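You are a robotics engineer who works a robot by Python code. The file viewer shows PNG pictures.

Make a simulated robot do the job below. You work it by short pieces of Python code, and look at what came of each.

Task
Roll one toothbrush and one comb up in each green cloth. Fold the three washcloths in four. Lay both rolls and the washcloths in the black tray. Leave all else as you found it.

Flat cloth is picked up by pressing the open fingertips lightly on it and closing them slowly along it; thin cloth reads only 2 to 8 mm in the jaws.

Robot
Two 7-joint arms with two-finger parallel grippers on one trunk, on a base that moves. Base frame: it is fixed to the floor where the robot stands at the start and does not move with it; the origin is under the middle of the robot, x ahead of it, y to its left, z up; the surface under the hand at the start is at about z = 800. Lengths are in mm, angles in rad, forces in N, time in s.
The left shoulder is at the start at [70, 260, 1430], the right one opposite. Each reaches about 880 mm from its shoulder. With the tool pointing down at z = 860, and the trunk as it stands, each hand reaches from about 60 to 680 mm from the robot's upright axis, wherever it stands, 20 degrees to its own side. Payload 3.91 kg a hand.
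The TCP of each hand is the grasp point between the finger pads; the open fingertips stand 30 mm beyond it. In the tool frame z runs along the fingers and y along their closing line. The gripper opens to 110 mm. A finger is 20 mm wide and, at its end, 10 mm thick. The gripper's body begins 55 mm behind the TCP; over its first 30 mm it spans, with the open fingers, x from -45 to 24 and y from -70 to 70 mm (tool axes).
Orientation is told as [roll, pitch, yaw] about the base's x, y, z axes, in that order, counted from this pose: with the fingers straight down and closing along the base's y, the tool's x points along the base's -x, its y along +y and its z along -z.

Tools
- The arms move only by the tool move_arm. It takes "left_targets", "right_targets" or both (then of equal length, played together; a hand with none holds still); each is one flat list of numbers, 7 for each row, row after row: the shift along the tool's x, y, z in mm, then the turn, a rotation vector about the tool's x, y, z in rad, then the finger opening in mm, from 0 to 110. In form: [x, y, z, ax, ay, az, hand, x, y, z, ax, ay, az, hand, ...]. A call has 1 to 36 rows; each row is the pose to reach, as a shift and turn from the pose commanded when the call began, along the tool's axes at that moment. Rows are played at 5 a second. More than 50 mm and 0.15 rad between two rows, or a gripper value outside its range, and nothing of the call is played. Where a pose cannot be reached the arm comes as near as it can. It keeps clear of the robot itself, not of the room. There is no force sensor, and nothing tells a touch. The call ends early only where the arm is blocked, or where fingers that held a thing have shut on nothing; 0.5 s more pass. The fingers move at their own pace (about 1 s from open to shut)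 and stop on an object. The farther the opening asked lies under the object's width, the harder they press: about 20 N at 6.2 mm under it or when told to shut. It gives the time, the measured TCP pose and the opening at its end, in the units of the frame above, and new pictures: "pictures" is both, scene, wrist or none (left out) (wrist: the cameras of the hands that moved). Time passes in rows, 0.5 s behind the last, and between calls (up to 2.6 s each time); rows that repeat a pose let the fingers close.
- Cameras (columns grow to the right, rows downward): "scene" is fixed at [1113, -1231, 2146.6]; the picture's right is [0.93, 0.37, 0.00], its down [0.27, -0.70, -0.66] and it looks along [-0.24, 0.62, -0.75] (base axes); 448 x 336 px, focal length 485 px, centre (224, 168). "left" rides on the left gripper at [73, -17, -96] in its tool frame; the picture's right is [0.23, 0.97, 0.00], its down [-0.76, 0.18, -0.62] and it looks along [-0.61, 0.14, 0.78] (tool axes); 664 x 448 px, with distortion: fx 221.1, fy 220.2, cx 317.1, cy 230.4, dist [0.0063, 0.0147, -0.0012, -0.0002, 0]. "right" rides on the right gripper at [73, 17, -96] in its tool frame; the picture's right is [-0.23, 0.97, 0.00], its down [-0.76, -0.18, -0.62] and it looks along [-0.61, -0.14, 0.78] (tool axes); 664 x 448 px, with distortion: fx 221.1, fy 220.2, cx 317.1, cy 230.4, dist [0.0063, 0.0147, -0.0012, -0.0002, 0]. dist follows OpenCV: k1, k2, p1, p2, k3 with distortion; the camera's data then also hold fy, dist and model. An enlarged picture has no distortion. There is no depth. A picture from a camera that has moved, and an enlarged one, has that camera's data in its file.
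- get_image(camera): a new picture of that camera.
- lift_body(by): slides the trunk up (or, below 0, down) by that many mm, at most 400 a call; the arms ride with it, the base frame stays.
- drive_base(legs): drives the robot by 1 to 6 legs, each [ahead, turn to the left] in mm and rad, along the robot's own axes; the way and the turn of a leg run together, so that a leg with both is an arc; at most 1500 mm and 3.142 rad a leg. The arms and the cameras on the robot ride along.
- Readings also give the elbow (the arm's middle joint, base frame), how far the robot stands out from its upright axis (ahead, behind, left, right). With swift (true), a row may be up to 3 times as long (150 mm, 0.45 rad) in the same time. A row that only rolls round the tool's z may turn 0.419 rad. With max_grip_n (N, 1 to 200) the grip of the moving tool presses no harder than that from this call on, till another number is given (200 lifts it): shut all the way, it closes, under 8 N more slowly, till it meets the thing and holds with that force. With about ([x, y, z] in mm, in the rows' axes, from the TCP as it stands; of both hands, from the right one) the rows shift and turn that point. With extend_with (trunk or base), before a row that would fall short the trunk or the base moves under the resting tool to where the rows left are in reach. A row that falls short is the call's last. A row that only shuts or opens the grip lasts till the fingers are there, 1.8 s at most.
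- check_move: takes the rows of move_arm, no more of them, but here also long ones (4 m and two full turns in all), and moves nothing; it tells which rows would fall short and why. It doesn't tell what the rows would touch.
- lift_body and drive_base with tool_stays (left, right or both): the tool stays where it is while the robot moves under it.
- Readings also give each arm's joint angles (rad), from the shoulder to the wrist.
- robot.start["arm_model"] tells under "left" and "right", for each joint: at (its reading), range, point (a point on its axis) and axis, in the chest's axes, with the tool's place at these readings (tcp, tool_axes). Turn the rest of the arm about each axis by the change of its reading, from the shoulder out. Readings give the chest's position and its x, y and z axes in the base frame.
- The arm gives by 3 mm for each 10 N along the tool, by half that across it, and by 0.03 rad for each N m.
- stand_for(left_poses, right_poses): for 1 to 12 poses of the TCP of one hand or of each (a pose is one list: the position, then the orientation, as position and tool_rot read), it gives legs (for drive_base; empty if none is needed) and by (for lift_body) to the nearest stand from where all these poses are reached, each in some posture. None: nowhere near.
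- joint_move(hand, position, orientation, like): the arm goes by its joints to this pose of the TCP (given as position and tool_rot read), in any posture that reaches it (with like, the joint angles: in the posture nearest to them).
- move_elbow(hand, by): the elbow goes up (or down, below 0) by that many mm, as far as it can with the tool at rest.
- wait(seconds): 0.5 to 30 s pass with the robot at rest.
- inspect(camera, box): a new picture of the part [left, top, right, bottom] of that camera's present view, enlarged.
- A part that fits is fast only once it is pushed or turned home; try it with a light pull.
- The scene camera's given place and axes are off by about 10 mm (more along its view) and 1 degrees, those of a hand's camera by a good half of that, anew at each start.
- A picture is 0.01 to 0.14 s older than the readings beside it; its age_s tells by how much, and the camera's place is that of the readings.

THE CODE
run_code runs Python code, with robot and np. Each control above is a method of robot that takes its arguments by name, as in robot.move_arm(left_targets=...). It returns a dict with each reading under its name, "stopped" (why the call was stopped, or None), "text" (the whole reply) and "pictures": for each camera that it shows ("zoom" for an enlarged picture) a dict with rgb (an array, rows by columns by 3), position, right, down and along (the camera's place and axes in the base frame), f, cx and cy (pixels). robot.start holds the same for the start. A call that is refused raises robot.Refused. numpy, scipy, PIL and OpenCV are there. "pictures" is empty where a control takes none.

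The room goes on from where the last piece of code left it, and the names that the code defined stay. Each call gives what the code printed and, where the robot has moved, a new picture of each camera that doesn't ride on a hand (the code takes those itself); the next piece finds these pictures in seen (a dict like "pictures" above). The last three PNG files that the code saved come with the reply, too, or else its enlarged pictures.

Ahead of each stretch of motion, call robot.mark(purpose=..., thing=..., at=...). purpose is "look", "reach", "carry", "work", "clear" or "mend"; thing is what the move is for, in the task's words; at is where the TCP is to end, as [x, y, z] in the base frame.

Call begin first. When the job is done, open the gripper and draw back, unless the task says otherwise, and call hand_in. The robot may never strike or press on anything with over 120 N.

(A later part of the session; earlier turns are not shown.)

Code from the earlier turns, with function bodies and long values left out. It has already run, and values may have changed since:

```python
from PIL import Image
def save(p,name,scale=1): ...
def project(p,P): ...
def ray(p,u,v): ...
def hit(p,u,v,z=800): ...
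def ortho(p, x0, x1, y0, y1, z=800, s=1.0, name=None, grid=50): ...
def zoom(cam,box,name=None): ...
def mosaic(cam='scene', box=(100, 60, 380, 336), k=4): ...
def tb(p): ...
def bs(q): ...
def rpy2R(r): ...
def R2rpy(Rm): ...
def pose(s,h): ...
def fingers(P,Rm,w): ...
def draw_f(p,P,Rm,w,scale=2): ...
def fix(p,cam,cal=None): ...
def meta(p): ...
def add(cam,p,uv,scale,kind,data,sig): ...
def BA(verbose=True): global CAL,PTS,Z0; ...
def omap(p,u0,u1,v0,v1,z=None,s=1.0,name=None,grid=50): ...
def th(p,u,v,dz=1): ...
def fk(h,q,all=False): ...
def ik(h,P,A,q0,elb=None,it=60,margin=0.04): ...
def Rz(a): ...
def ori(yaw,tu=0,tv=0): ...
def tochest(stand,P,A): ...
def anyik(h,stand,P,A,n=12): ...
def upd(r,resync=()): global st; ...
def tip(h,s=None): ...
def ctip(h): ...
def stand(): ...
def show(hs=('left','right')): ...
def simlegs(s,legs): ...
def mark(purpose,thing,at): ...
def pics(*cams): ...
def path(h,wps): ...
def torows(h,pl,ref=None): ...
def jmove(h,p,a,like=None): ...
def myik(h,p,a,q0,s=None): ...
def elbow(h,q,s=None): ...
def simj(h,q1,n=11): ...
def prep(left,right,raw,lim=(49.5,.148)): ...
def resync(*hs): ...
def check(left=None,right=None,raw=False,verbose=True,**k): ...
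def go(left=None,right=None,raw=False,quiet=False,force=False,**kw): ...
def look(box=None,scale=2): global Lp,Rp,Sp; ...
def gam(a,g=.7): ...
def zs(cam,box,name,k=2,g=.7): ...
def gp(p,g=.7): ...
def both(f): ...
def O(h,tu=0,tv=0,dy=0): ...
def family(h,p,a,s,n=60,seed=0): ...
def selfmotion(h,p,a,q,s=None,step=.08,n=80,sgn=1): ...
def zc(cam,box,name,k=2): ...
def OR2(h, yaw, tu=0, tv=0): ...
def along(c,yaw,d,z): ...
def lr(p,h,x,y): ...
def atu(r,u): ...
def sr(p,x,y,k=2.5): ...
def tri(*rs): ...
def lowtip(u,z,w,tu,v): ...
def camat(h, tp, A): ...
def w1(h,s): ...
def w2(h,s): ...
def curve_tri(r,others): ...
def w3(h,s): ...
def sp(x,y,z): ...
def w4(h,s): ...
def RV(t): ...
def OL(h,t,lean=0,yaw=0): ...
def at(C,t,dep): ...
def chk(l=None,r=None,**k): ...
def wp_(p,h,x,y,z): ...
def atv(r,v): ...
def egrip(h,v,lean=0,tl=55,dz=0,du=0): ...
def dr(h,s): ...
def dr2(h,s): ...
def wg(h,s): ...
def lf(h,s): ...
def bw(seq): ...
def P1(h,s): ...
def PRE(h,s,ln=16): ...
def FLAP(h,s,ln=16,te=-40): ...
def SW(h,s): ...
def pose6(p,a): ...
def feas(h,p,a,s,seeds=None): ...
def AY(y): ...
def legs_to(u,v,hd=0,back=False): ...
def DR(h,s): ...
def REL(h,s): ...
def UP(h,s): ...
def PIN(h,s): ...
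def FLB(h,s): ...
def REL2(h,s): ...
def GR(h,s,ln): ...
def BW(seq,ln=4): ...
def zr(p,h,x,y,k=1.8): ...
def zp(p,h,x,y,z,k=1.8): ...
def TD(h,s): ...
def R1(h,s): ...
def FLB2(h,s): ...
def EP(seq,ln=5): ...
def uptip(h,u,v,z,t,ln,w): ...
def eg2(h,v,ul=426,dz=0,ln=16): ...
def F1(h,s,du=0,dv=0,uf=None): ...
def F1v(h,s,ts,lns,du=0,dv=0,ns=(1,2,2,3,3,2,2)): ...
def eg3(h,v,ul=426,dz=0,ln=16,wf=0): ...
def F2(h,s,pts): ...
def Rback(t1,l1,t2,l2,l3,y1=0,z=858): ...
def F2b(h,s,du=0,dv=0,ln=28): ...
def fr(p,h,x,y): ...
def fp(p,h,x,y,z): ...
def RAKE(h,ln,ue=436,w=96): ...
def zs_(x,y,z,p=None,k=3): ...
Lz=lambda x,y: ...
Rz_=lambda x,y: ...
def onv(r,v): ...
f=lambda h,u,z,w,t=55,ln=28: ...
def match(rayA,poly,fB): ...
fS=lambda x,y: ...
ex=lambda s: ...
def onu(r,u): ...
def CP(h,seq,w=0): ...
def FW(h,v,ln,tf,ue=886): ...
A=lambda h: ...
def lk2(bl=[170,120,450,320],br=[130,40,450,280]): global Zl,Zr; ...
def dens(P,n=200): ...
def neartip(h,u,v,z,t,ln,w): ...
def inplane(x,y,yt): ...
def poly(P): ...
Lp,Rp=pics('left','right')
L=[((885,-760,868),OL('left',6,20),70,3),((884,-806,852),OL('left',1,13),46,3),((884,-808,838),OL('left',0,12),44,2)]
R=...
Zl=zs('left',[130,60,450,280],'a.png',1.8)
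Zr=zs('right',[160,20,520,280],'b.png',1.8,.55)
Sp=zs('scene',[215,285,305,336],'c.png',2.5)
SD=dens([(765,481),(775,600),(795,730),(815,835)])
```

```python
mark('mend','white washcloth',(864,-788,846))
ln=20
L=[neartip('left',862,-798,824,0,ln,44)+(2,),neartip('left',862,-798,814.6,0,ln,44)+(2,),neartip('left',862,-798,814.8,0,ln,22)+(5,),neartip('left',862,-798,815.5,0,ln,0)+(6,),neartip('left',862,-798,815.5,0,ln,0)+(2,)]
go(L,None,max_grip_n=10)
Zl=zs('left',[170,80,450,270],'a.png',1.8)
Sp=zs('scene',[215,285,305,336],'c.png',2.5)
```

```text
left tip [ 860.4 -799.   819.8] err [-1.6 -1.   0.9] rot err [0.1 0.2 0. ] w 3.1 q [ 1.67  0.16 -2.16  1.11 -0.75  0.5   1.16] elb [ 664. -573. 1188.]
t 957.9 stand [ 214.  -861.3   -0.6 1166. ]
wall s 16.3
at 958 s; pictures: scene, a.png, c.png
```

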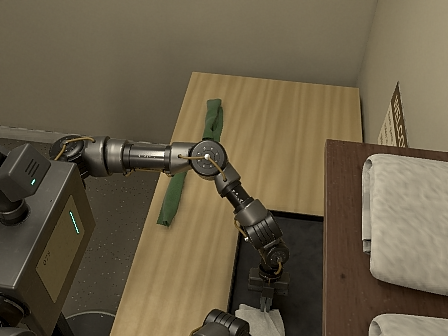

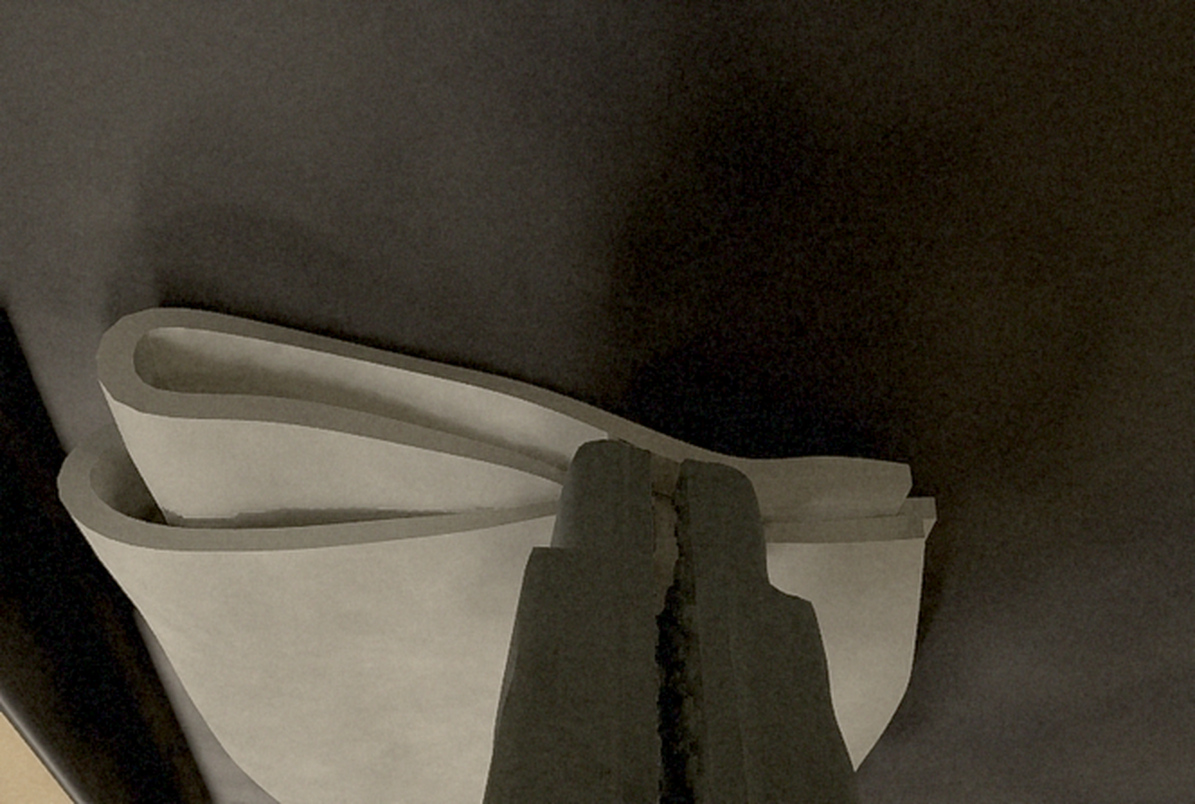

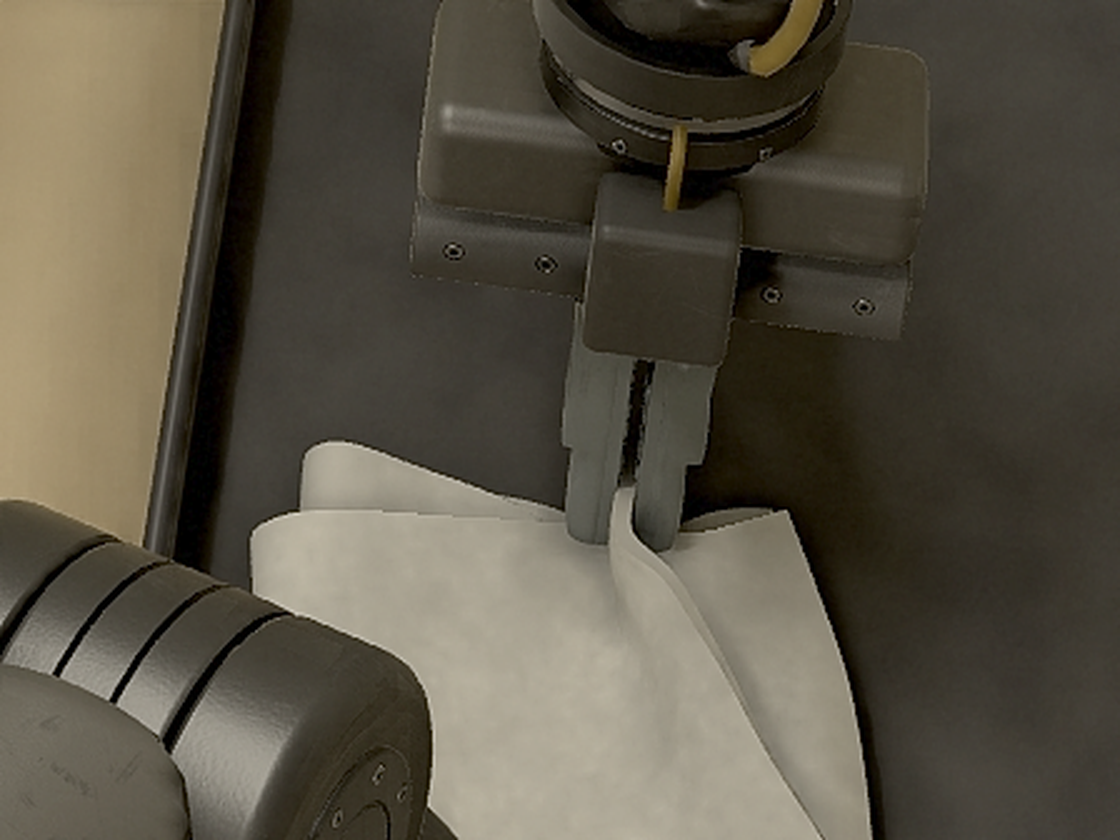

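```python
print('L1c',tri(zr(Zl,'left',924,538),zr(Sp,'scene',789,511,2.5)), 'L4c',zp(Zl,'left',908,478,813),'L3c',zp(Zl,'left',935,518,807.5))
print('inner loop',tri(zr(Zl,'left',98,370),zr(Sp,'scene',303,460,2.5)),'outer',tri(zr(Zl,'left',58,490),zr(Sp,'scene',251,540,2.5)))
print('edge',[zp(Sp,'scene',x,y,816,2.5) for x,y in [(830,610),(858,720),(872,835)]])
Zl=zs('left',[280,150,420,250],'a.png',2,.55)
```

```text
L1c (array([ 899.9, -791.8,  818.3]), [1.2, 1.2]) L4c [ 893.8 -786.4  813. ] L3c [ 904.9 -798.9  807.5]
inner loop (array([ 785.4, -794.5,  817.5]), [0.8, 0.8]) outer (array([ 775.7, -817.9,  821.2]), [1.1, 1.1])
edge [array([ 912.3, -813.3,  816. ]), array([ 920.4, -839.1,  816. ]), array([ 925.2, -865.8,  816. ])]
at 958 s; pictures: a.png
```

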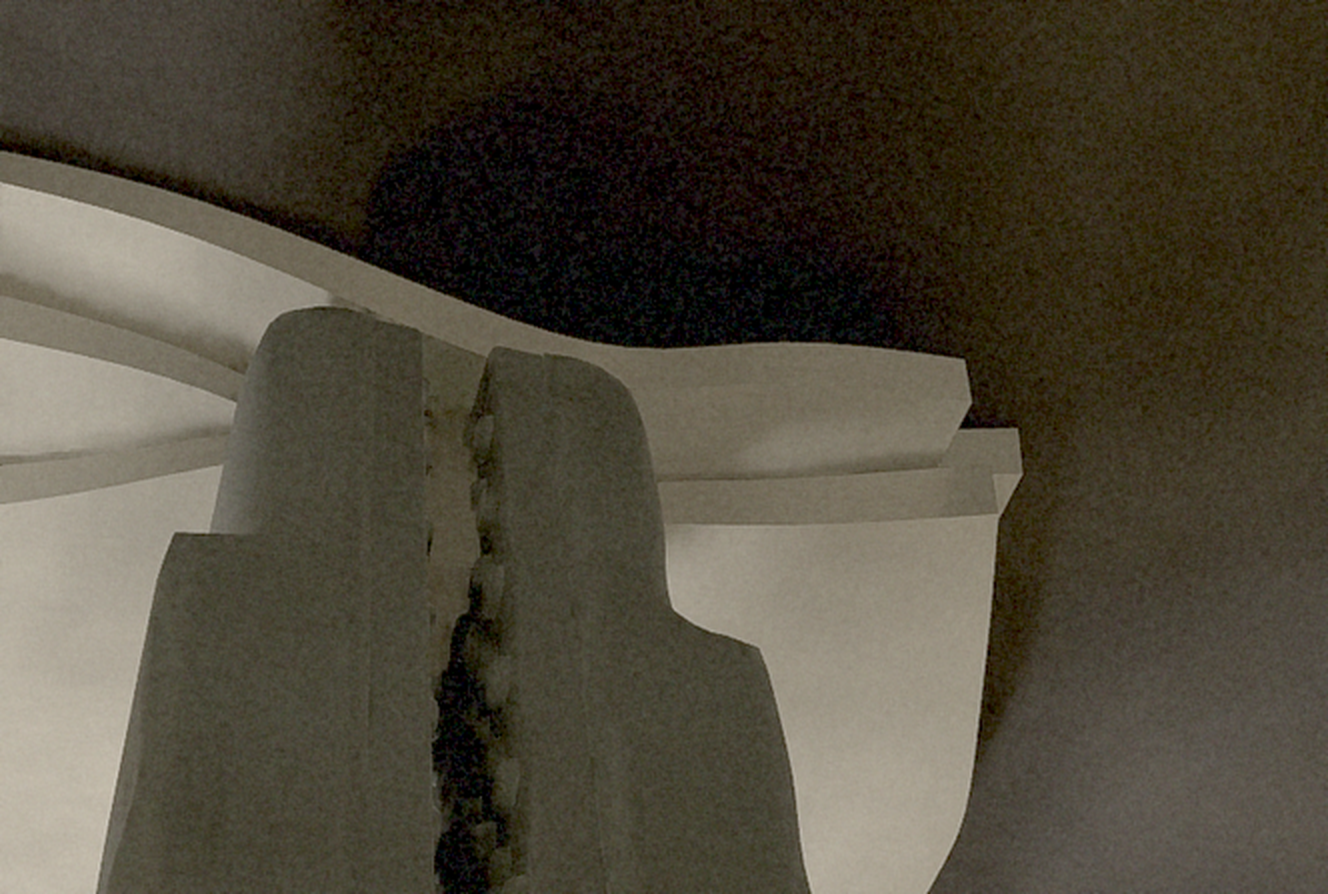

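```python
L=[((866,-798,833),OL('left',0,18),0,2),((888,-798,832),OL('left',-4,16),0,4)]
go(L,None)
Zl=zs('left',[140,80,420,270],'a.png',1.8,.6)
Sp=zs('scene',[215,285,305,336],'c.png',2.5)
```

```text
left tip [ 886.  -799.3  832.2] err [-2.  -1.3  0.2] rot err [-0.1 -0.  -0. ] w 3.1 q [ 1.67 -0.02 -2.3   0.78 -0.82  0.78  1.09] elb [ 665. -636. 1182.]
t 959.5 stand [ 214.3 -861.9   -0.6 1166. ]
wall s 5.4
at 960 s; pictures: scene, a.png, c.png
```

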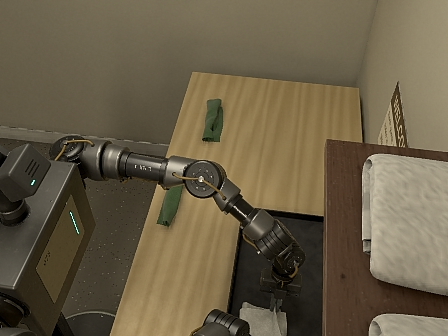

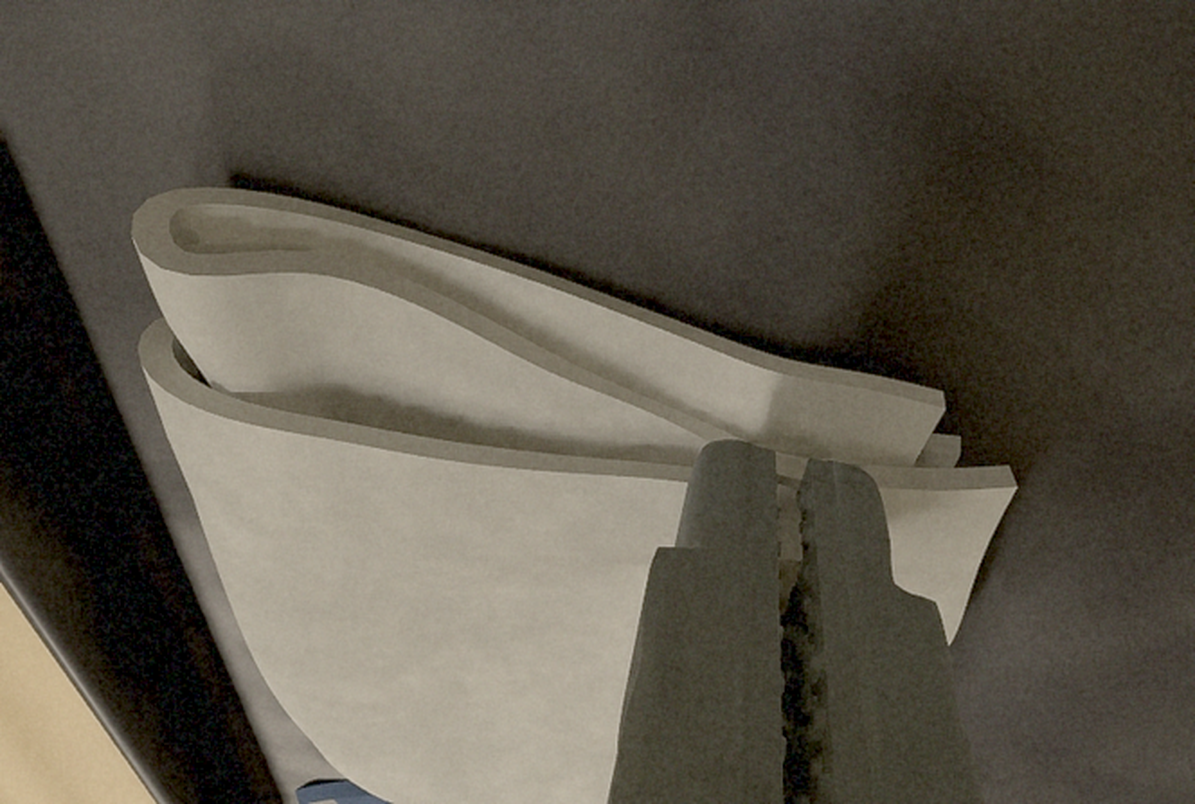

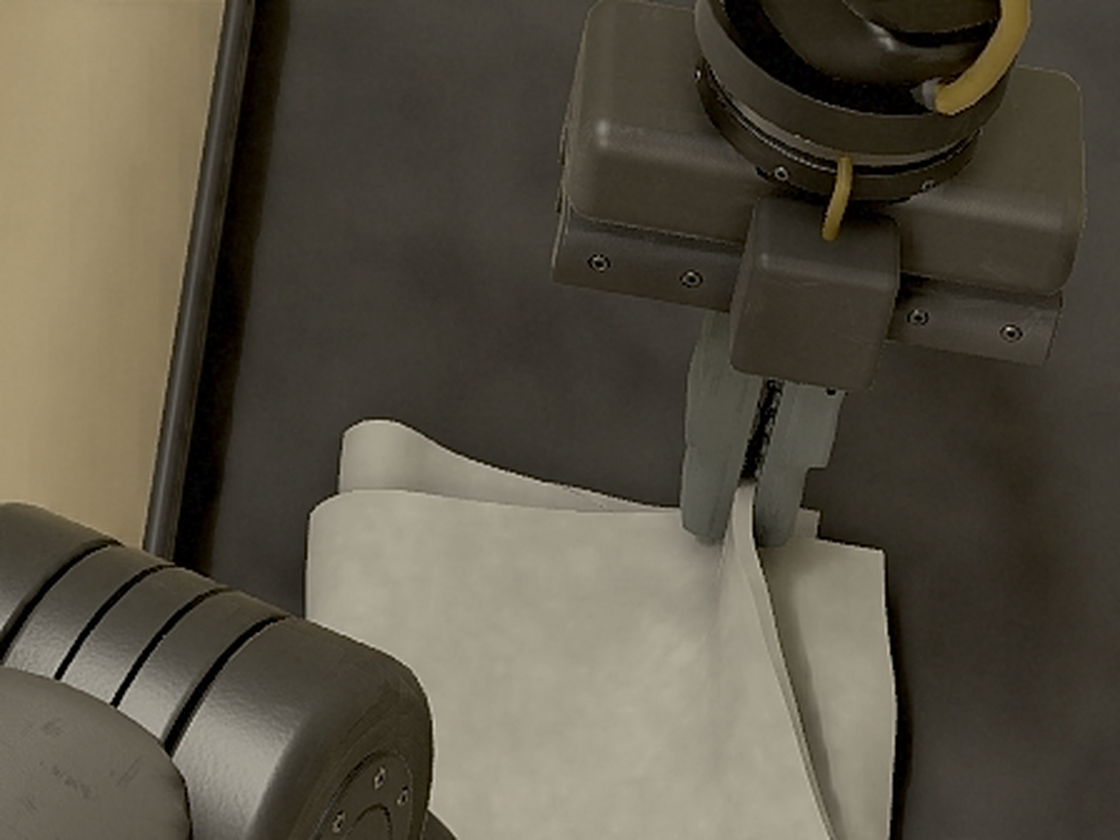

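```python
print('L1c',tri(zr(Zl,'left',1016,488),zr(Sp,'scene',884,551,2.5)), 'L4c',tri(zr(Zl,'left',945,408),zr(Sp,'scene',818,512,2.5)),'L3c',zp(Zl,'left',961,452,807.5))
print('inner loop',tri(zr(Zl,'left',133,235),zr(Sp,'scene',342,440,2.5)),'outer',tri(zr(Zl,'left',140,360),zr(Sp,'scene',309,518,2.5)))
print('fin',onv(zr(Sp,'scene',745,482,2.5),-790),onv(zr(Zl,'left',790,560),-790),onv(zr(Zl,'left',790,470),-790))
```

```text
L1c (array([ 922.8, -796.6,  814.4]), [1.3, 1.3]) L4c (array([ 907.2, -787.6,  811.8]), [1.0, 1.0]) L3c [ 913.  -798.4  807.5]
inner loop (array([ 793.8, -789.1,  820.2]), [1.2, 1.2]) outer (array([ 788.6, -810.6,  821.5]), [1.0, 1.0])
fin [ 889.8 -790.   827.3] [ 887.  -790.   846.4] [ 885.1 -790.   830.5]
at 960 s; pictures: none, as the robot has not moved
```

```python
mark('clear','white washcloth',(880,-868,885))
L=[((889,-798,826),OL('left',-4,16),0,2),neartip('left',887,-798,822.5,0,16,24)+(2,),neartip('left',908,-799,824,4,16,40)+(3,),((925,-805,858),OL('left',10,20),60,2),((880,-870,868),OL('left',12,26),100,3),((868,-882,860),OL('left',12,26),104,2)]
rp=((822,-1000,850),OL('right',8,4),62)
R=[rp+(2,),rp+(2,),rp+(3,),rp+(2,),((822,-1006,836),OL('right',11,3),60,3),uptip('right',852,-1008,829,12,2,60)+(2,)]
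print(chk(L,R))
go(L,R)
Zl=zs('left',[130,90,450,310],'a.png',1.8,.55); Zr=zs('right',[160,20,520,280],'b.png',1.8,.55)
Sp=zs('scene',[215,285,305,336],'c.png',2.5)
```

```text
(True, '14 rows: every row is in reach')
left tip [ 865.9 -883.   860.4] err [-2.1 -1.   0.4] rot err [-0.1  0.1 -0. ] w 104.3 q [ 1.68  0.15 -2.    1.27 -0.7   0.2   1.22] elb [ 665. -579. 1194.]
right tip [  820.3 -1009.3   823.2] err [-2.3 -1.3  0.1] rot err [-0.4  0.   0. ] w 58.8 q [ 1.71  0.28 -2.04  1.53 -1.05 -0.04  1.24] elb [  649. -1203.  1205.]
t 963.0 stand [ 213.8 -861.5   -0.6 1166. ]
wall s 10.1
at 963 s; pictures: scene, a.png, b.png, c.png
```

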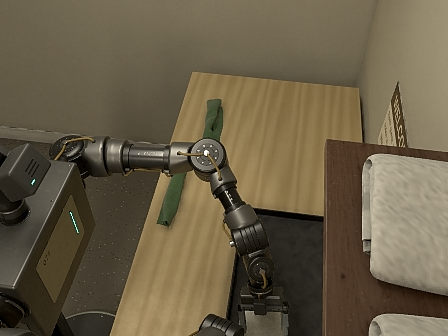

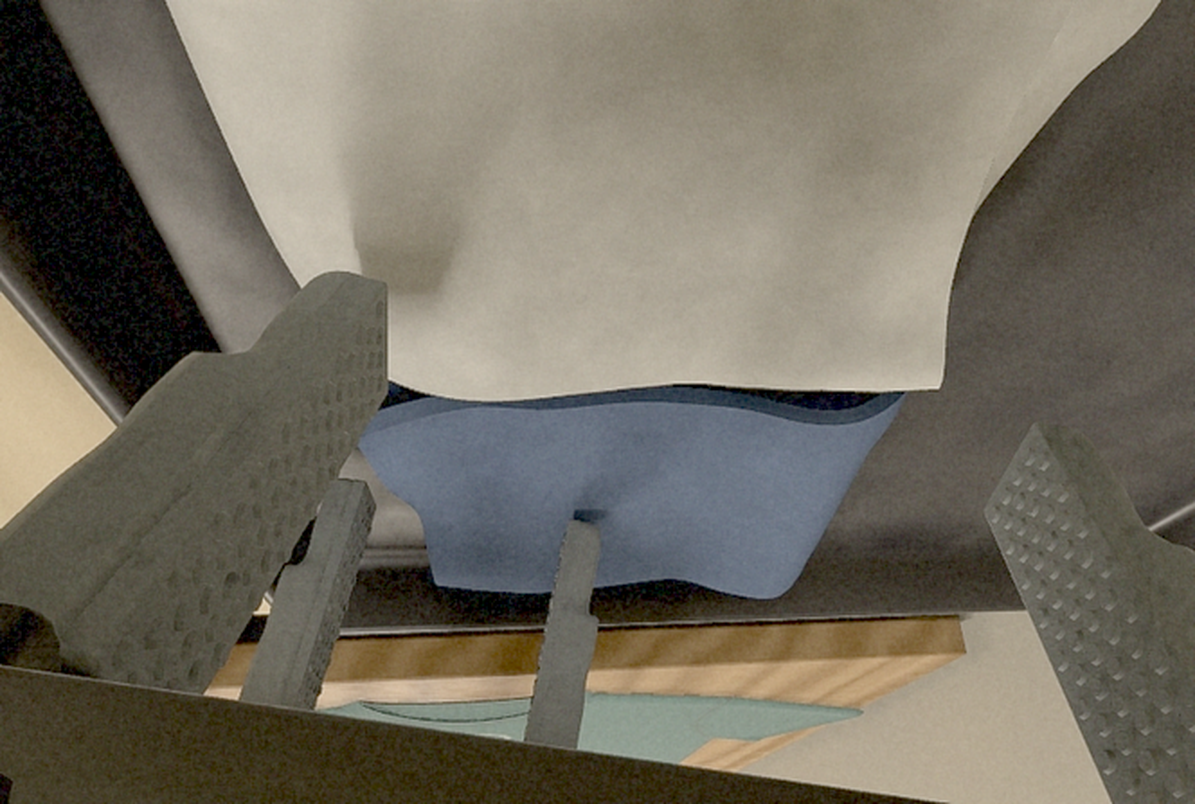

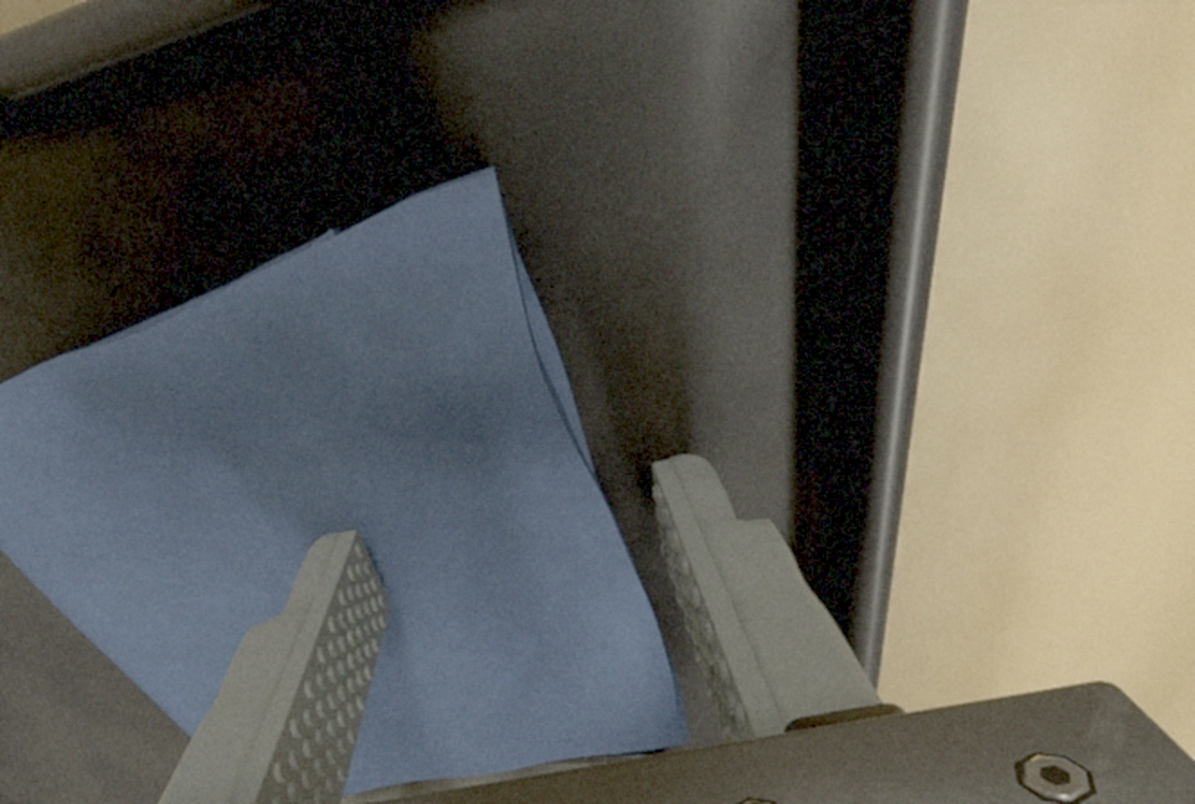

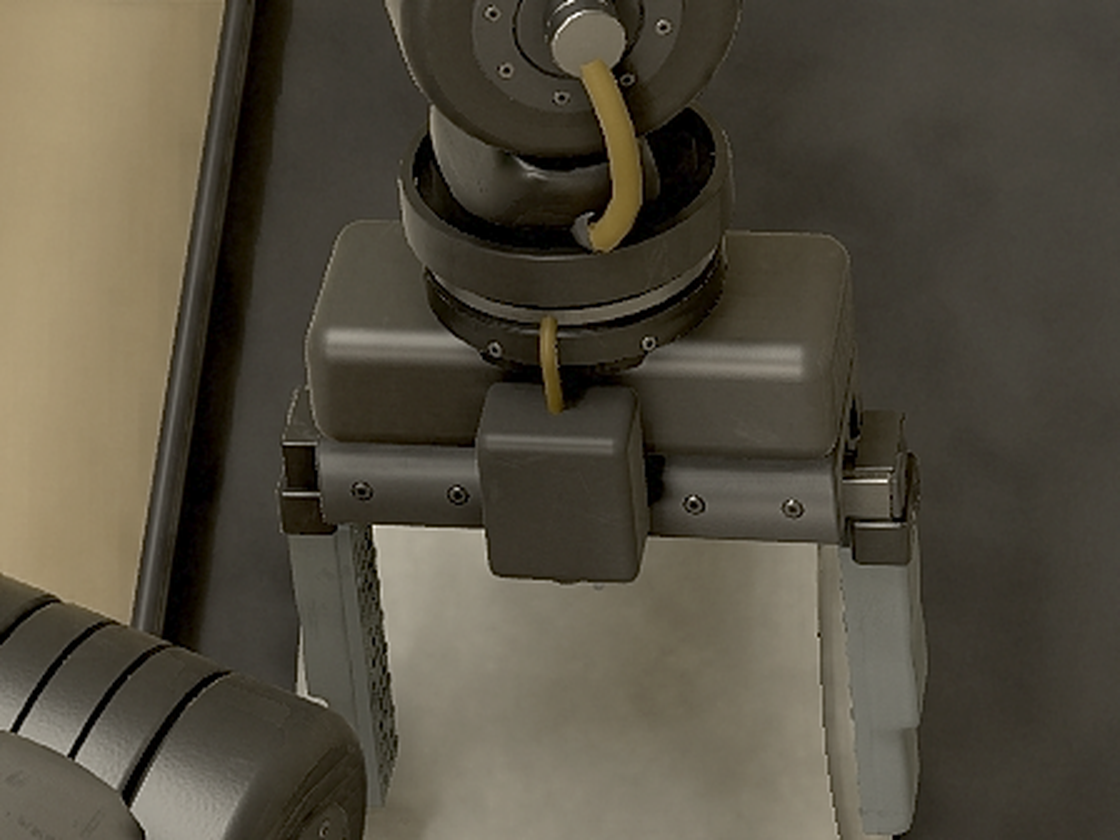

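```python
mark('mend','blue washcloth',(846,-1008,848))
ln=2
R=[uptip('right',853,-1008,818,12,ln,60)+(2,),uptip('right',853,-1008,818,12,ln,36)+(5,),uptip('right',853,-1008,818.5,12,ln,20)+(4,),uptip('right',853,-1008,819,12,ln,10)+(2,),((848,-1008,819),OL('right',12,ln),0,4)]
go(None,R,max_grip_n=12)
Zl=zs('left',[170,160,400,310],'a.png',1.8,.55); Zr=zs('right',[200,60,480,260],'b.png',1.8,.55)
Lp,=pics('left'); Image.fromarray(gam(Lp['rgb'],.7)).resize((1328,896),Image.LANCZOS).save('c.png')
```

```text
right tip [  845.5 -1009.4   819.5] err [-2.5 -1.4  0.5] rot err [-0.5 -0.4 -0.1] w 15.9 q [ 1.71  0.24 -2.07  1.41 -1.02  0.01  1.18] elb [  652. -1191.  1201.]
t 966.8 stand [ 213.8 -861.4   -0.6 1164.9]
wall s 17.9
at 967 s; pictures: scene, a.png, b.png, c.png
```

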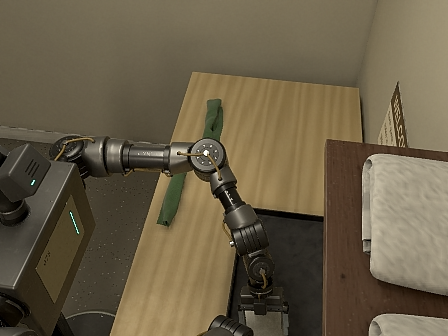

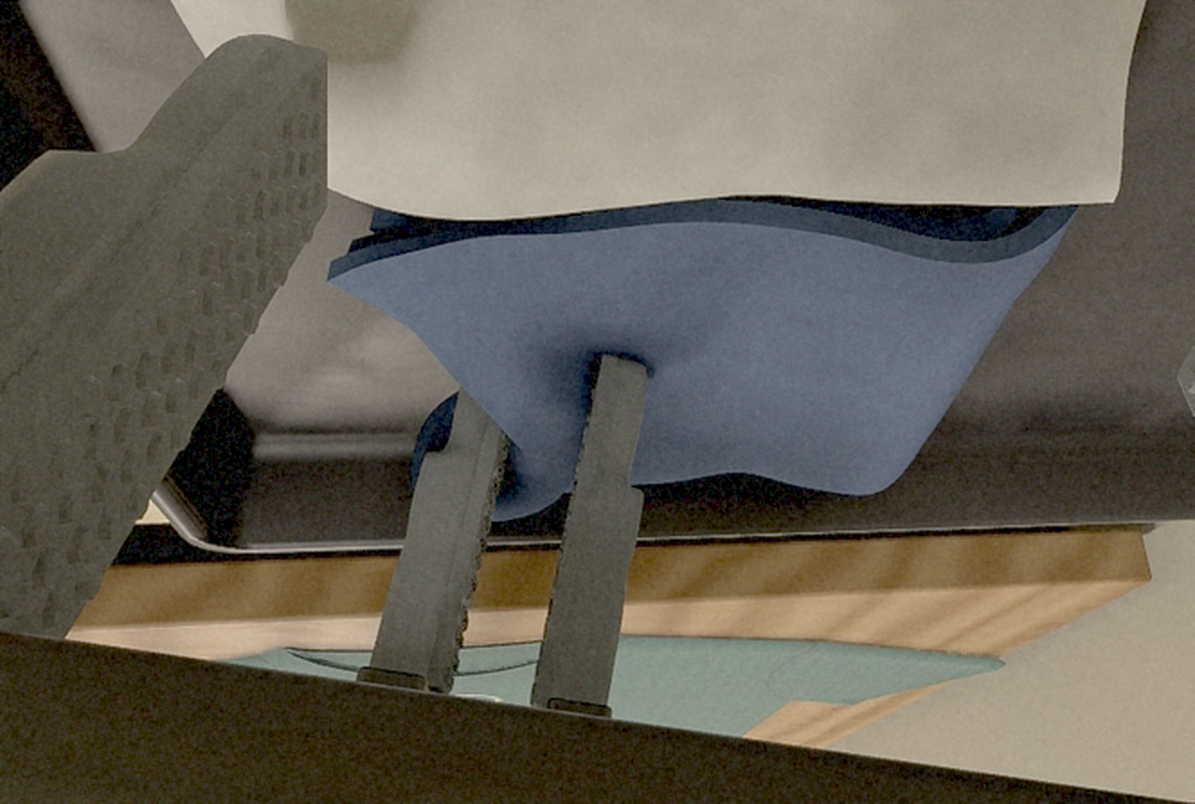

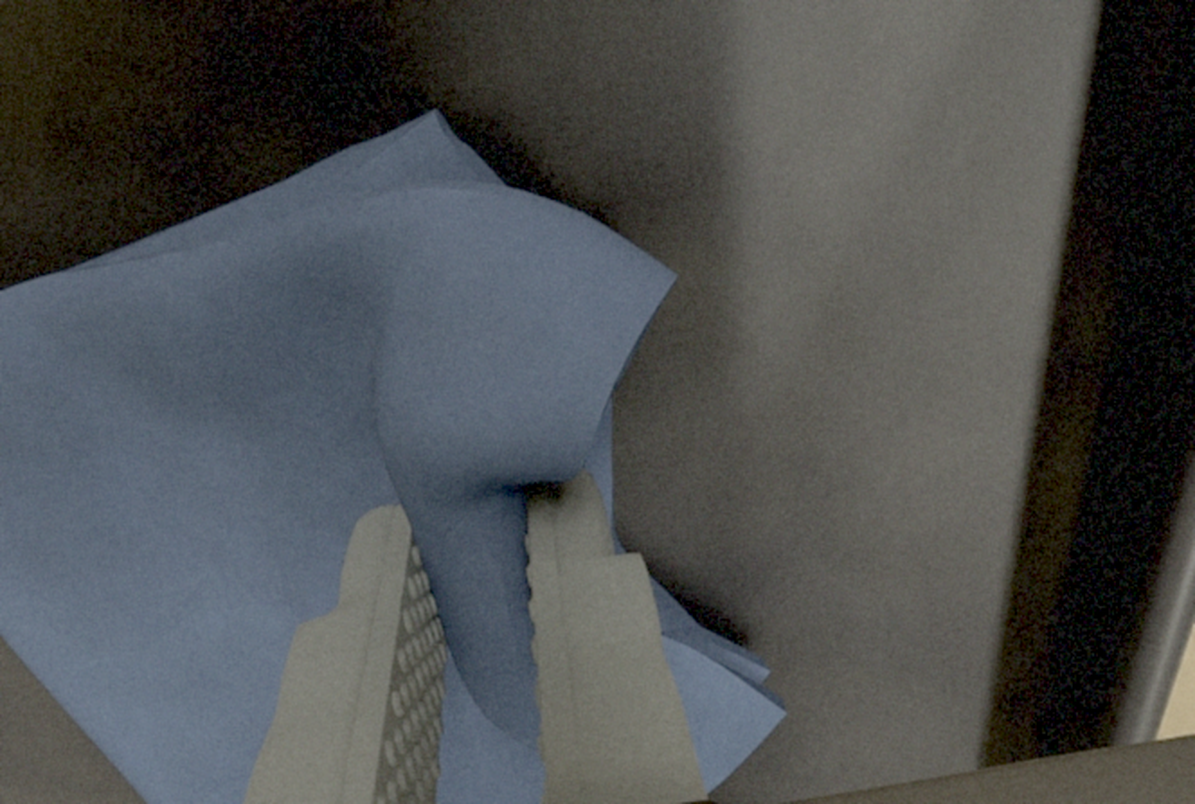

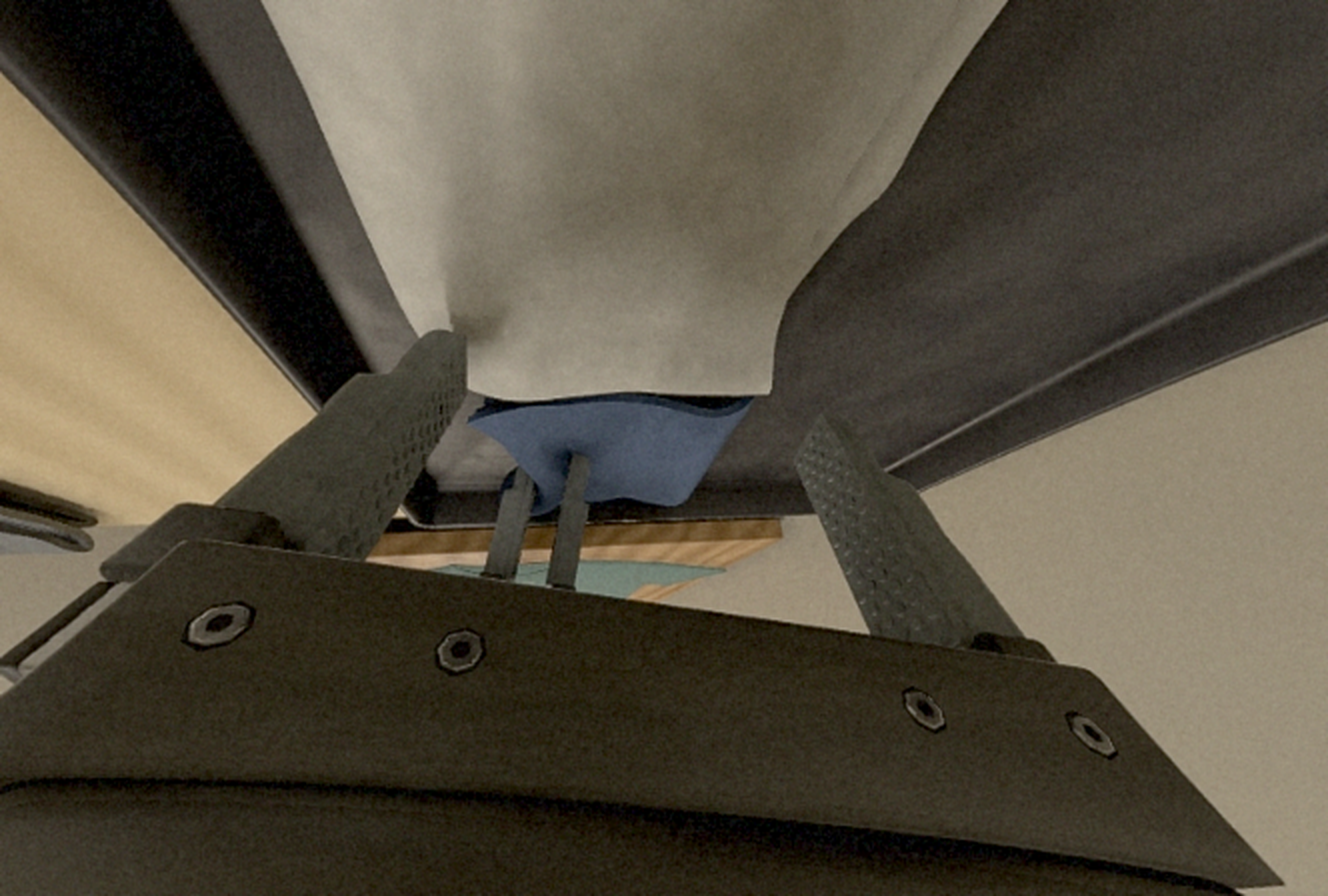

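```python
go(None,[((856,-1008,845),OL('right',16,3),0,3),((868,-1008,872),OL('right',20,4),0,2)])
Zl=zs('left',[170,160,400,310],'a.png',1.8,.55); Zr=zs('right',[160,20,520,280],'b.png',1.8,.55)
```

```text
right tip [  866.  -1009.    871.9] err [-2.  -1.  -0.1] rot err [-0.4  0.2 -0.2] w 15.1 q [ 1.78  0.3  -2.02  1.5  -1.01 -0.07  1.19] elb [  644. -1211.  1229.]
t 968.6 stand [ 214.  -861.3   -0.6 1164.9]
wall s 8.9
at 969 s; pictures: scene, a.png, b.png
```

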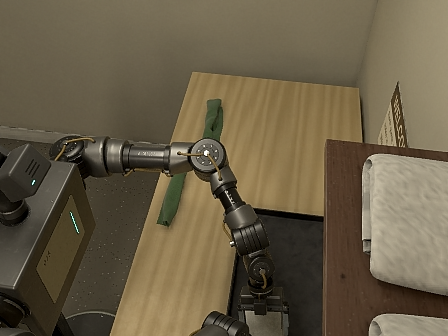

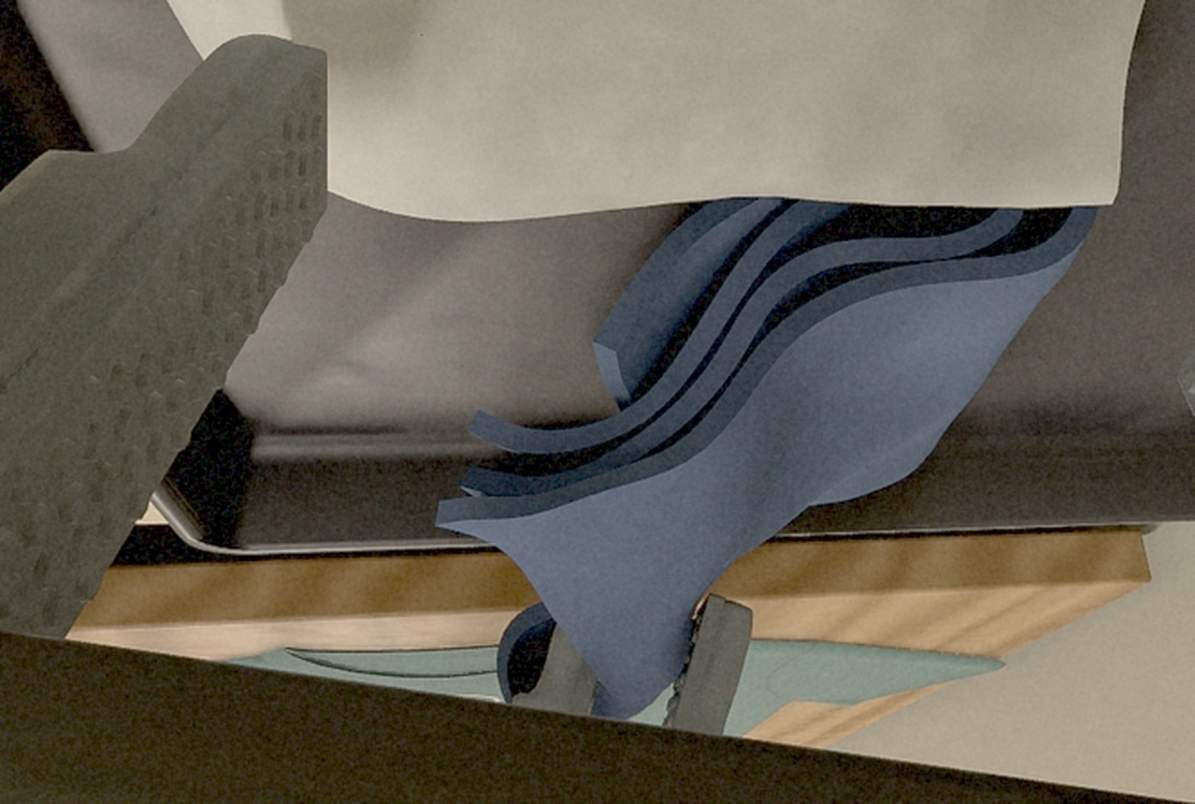

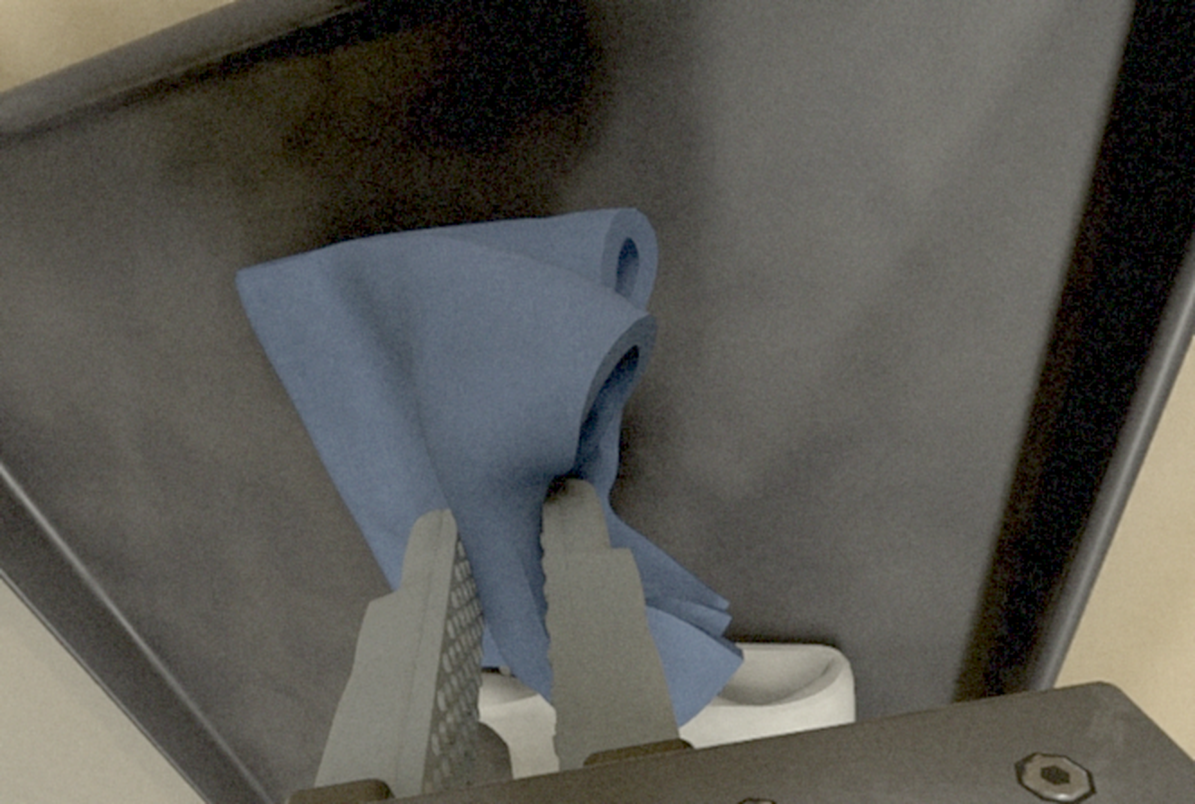

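```python
go(None,[((868,-1008,872),OL('right',20,4),21,2),((868,-1008,872),OL('right',20,4),21,1)])
Zl=zs('left',[170,160,400,310],'a.png',1.8,.55); Zr=zs('right',[160,20,520,280],'b.png',1.8,.55)
```

```text
right tip [  865.8 -1009.1   872.4] err [-2.2 -1.1  0.4] rot err [-0.4 -0.4 -0.1] w 21.3 q [ 1.79  0.3  -2.05  1.52 -0.99 -0.08  1.21] elb [  643. -1211.  1233.]
t 969.9 stand [ 213.9 -861.3   -0.6 1166.1]
wall s 6.0
at 970 s; pictures: scene, a.png, b.png
```

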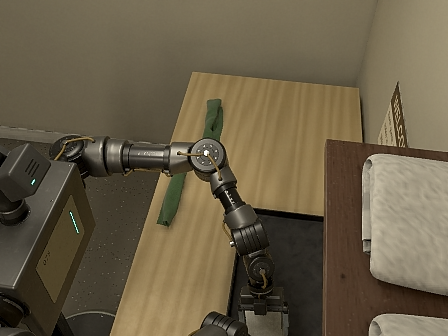

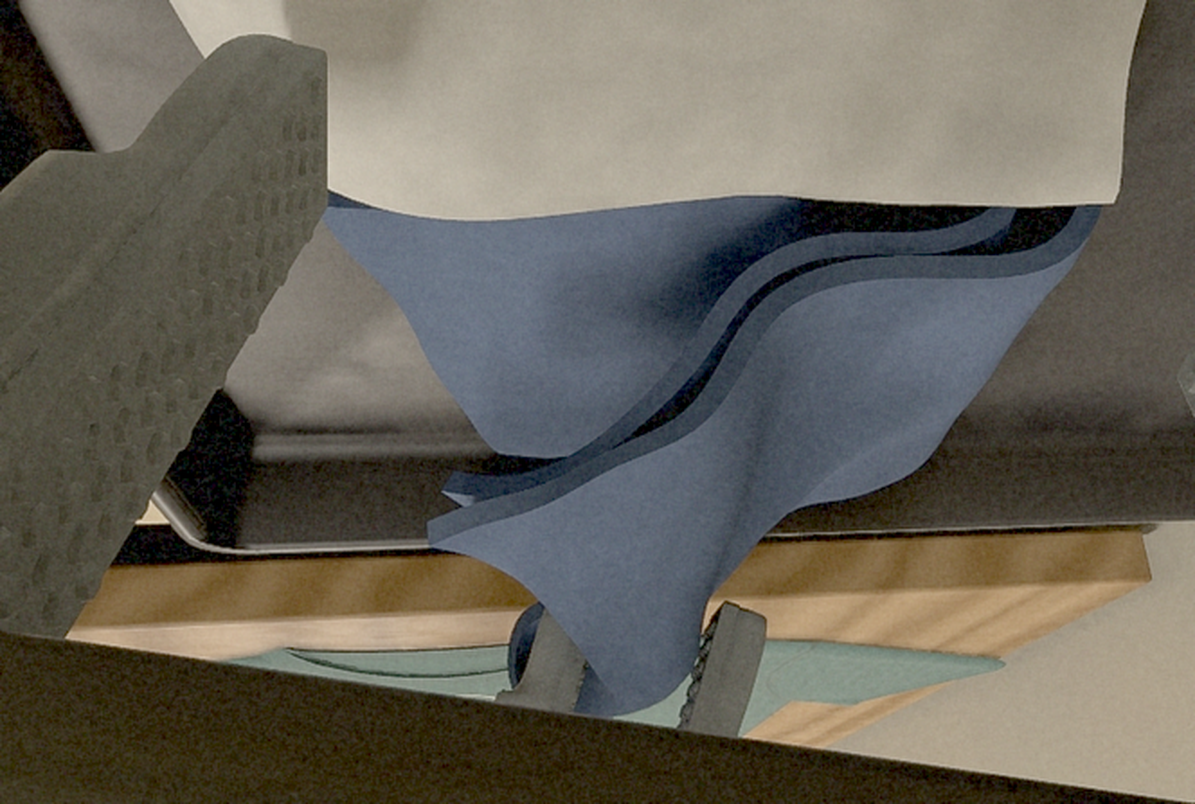

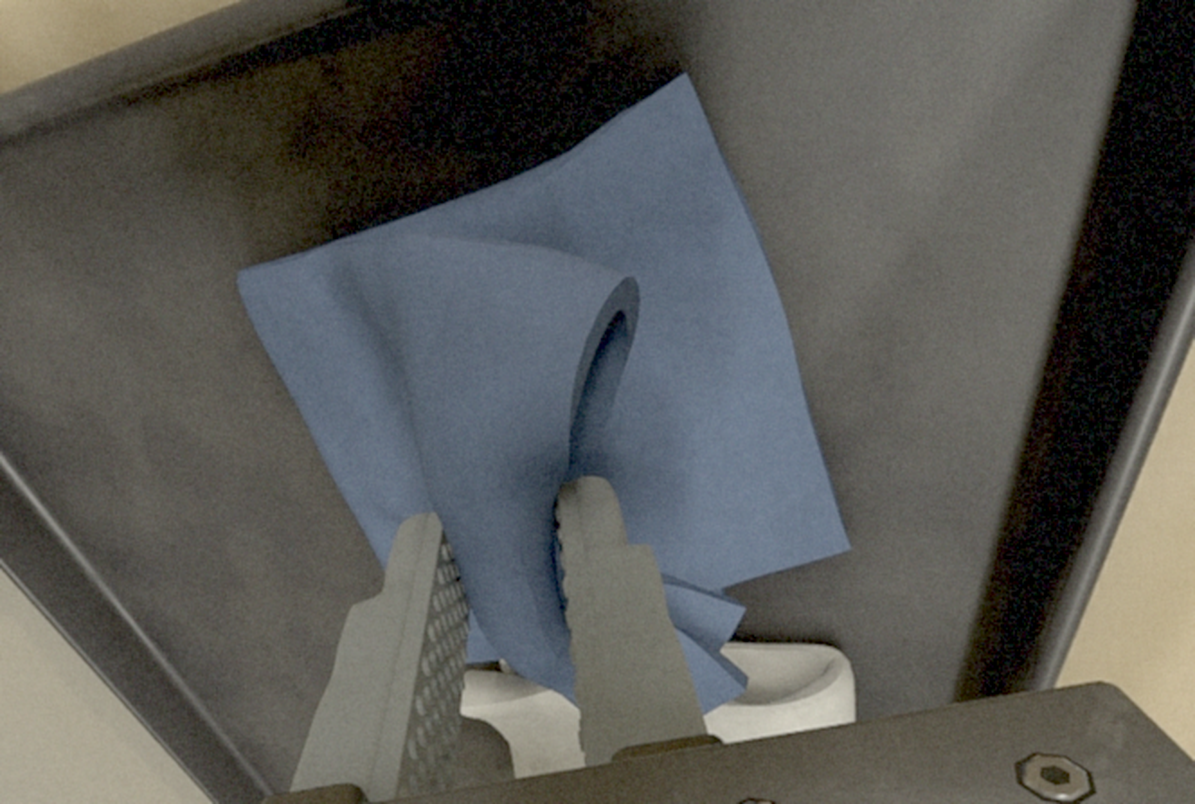

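```python
mark('mend','blue washcloth',(940,-997,1090))
go(None,[((868,-1008,872),OL('right',20,4),0,3)],max_grip_n=12)
R=[((885,-1005,915),OL('right',20,5),0,3),((905,-1000,990),OL('right',20,6),0,4),((925,-997,1040),OL('right',20,6),0,3),((945,-997,1060),OL('right',20,6),0,3)]
go(None,R)
Zl=zs('left',[240,170,440,310],'a.png',1.8,.55); Zr=zs('right',[160,0,560,280],'b.png',1.8,.55)
```

```text
right tip [  864.8 -1009.5   872.3] err [-3.2 -1.5  0.3] rot err [-0.4 -0.4 -0.1] w 13.0 q [ 1.79  0.3  -2.04  1.52 -0.99 -0.08  1.21] elb [  643. -1212.  1233.]
t 971.6 stand [ 214.  -861.4   -0.6 1166.1]
wall s 4.8
right tip [ 942.  -997.6 1060.7] err [-3.  -0.6  0.7] rot err [-0.5 -0.1 -0.3] w 13.0 q [ 2.03  0.11 -2.05  0.97 -1.16  0.41  0.91] elb [  627. -1141.  1321.]
t 974.6 stand [ 214.3 -861.1   -0.6 1165.2]
wall s 11.7
at 977 s; pictures: scene, a.png, b.png
```

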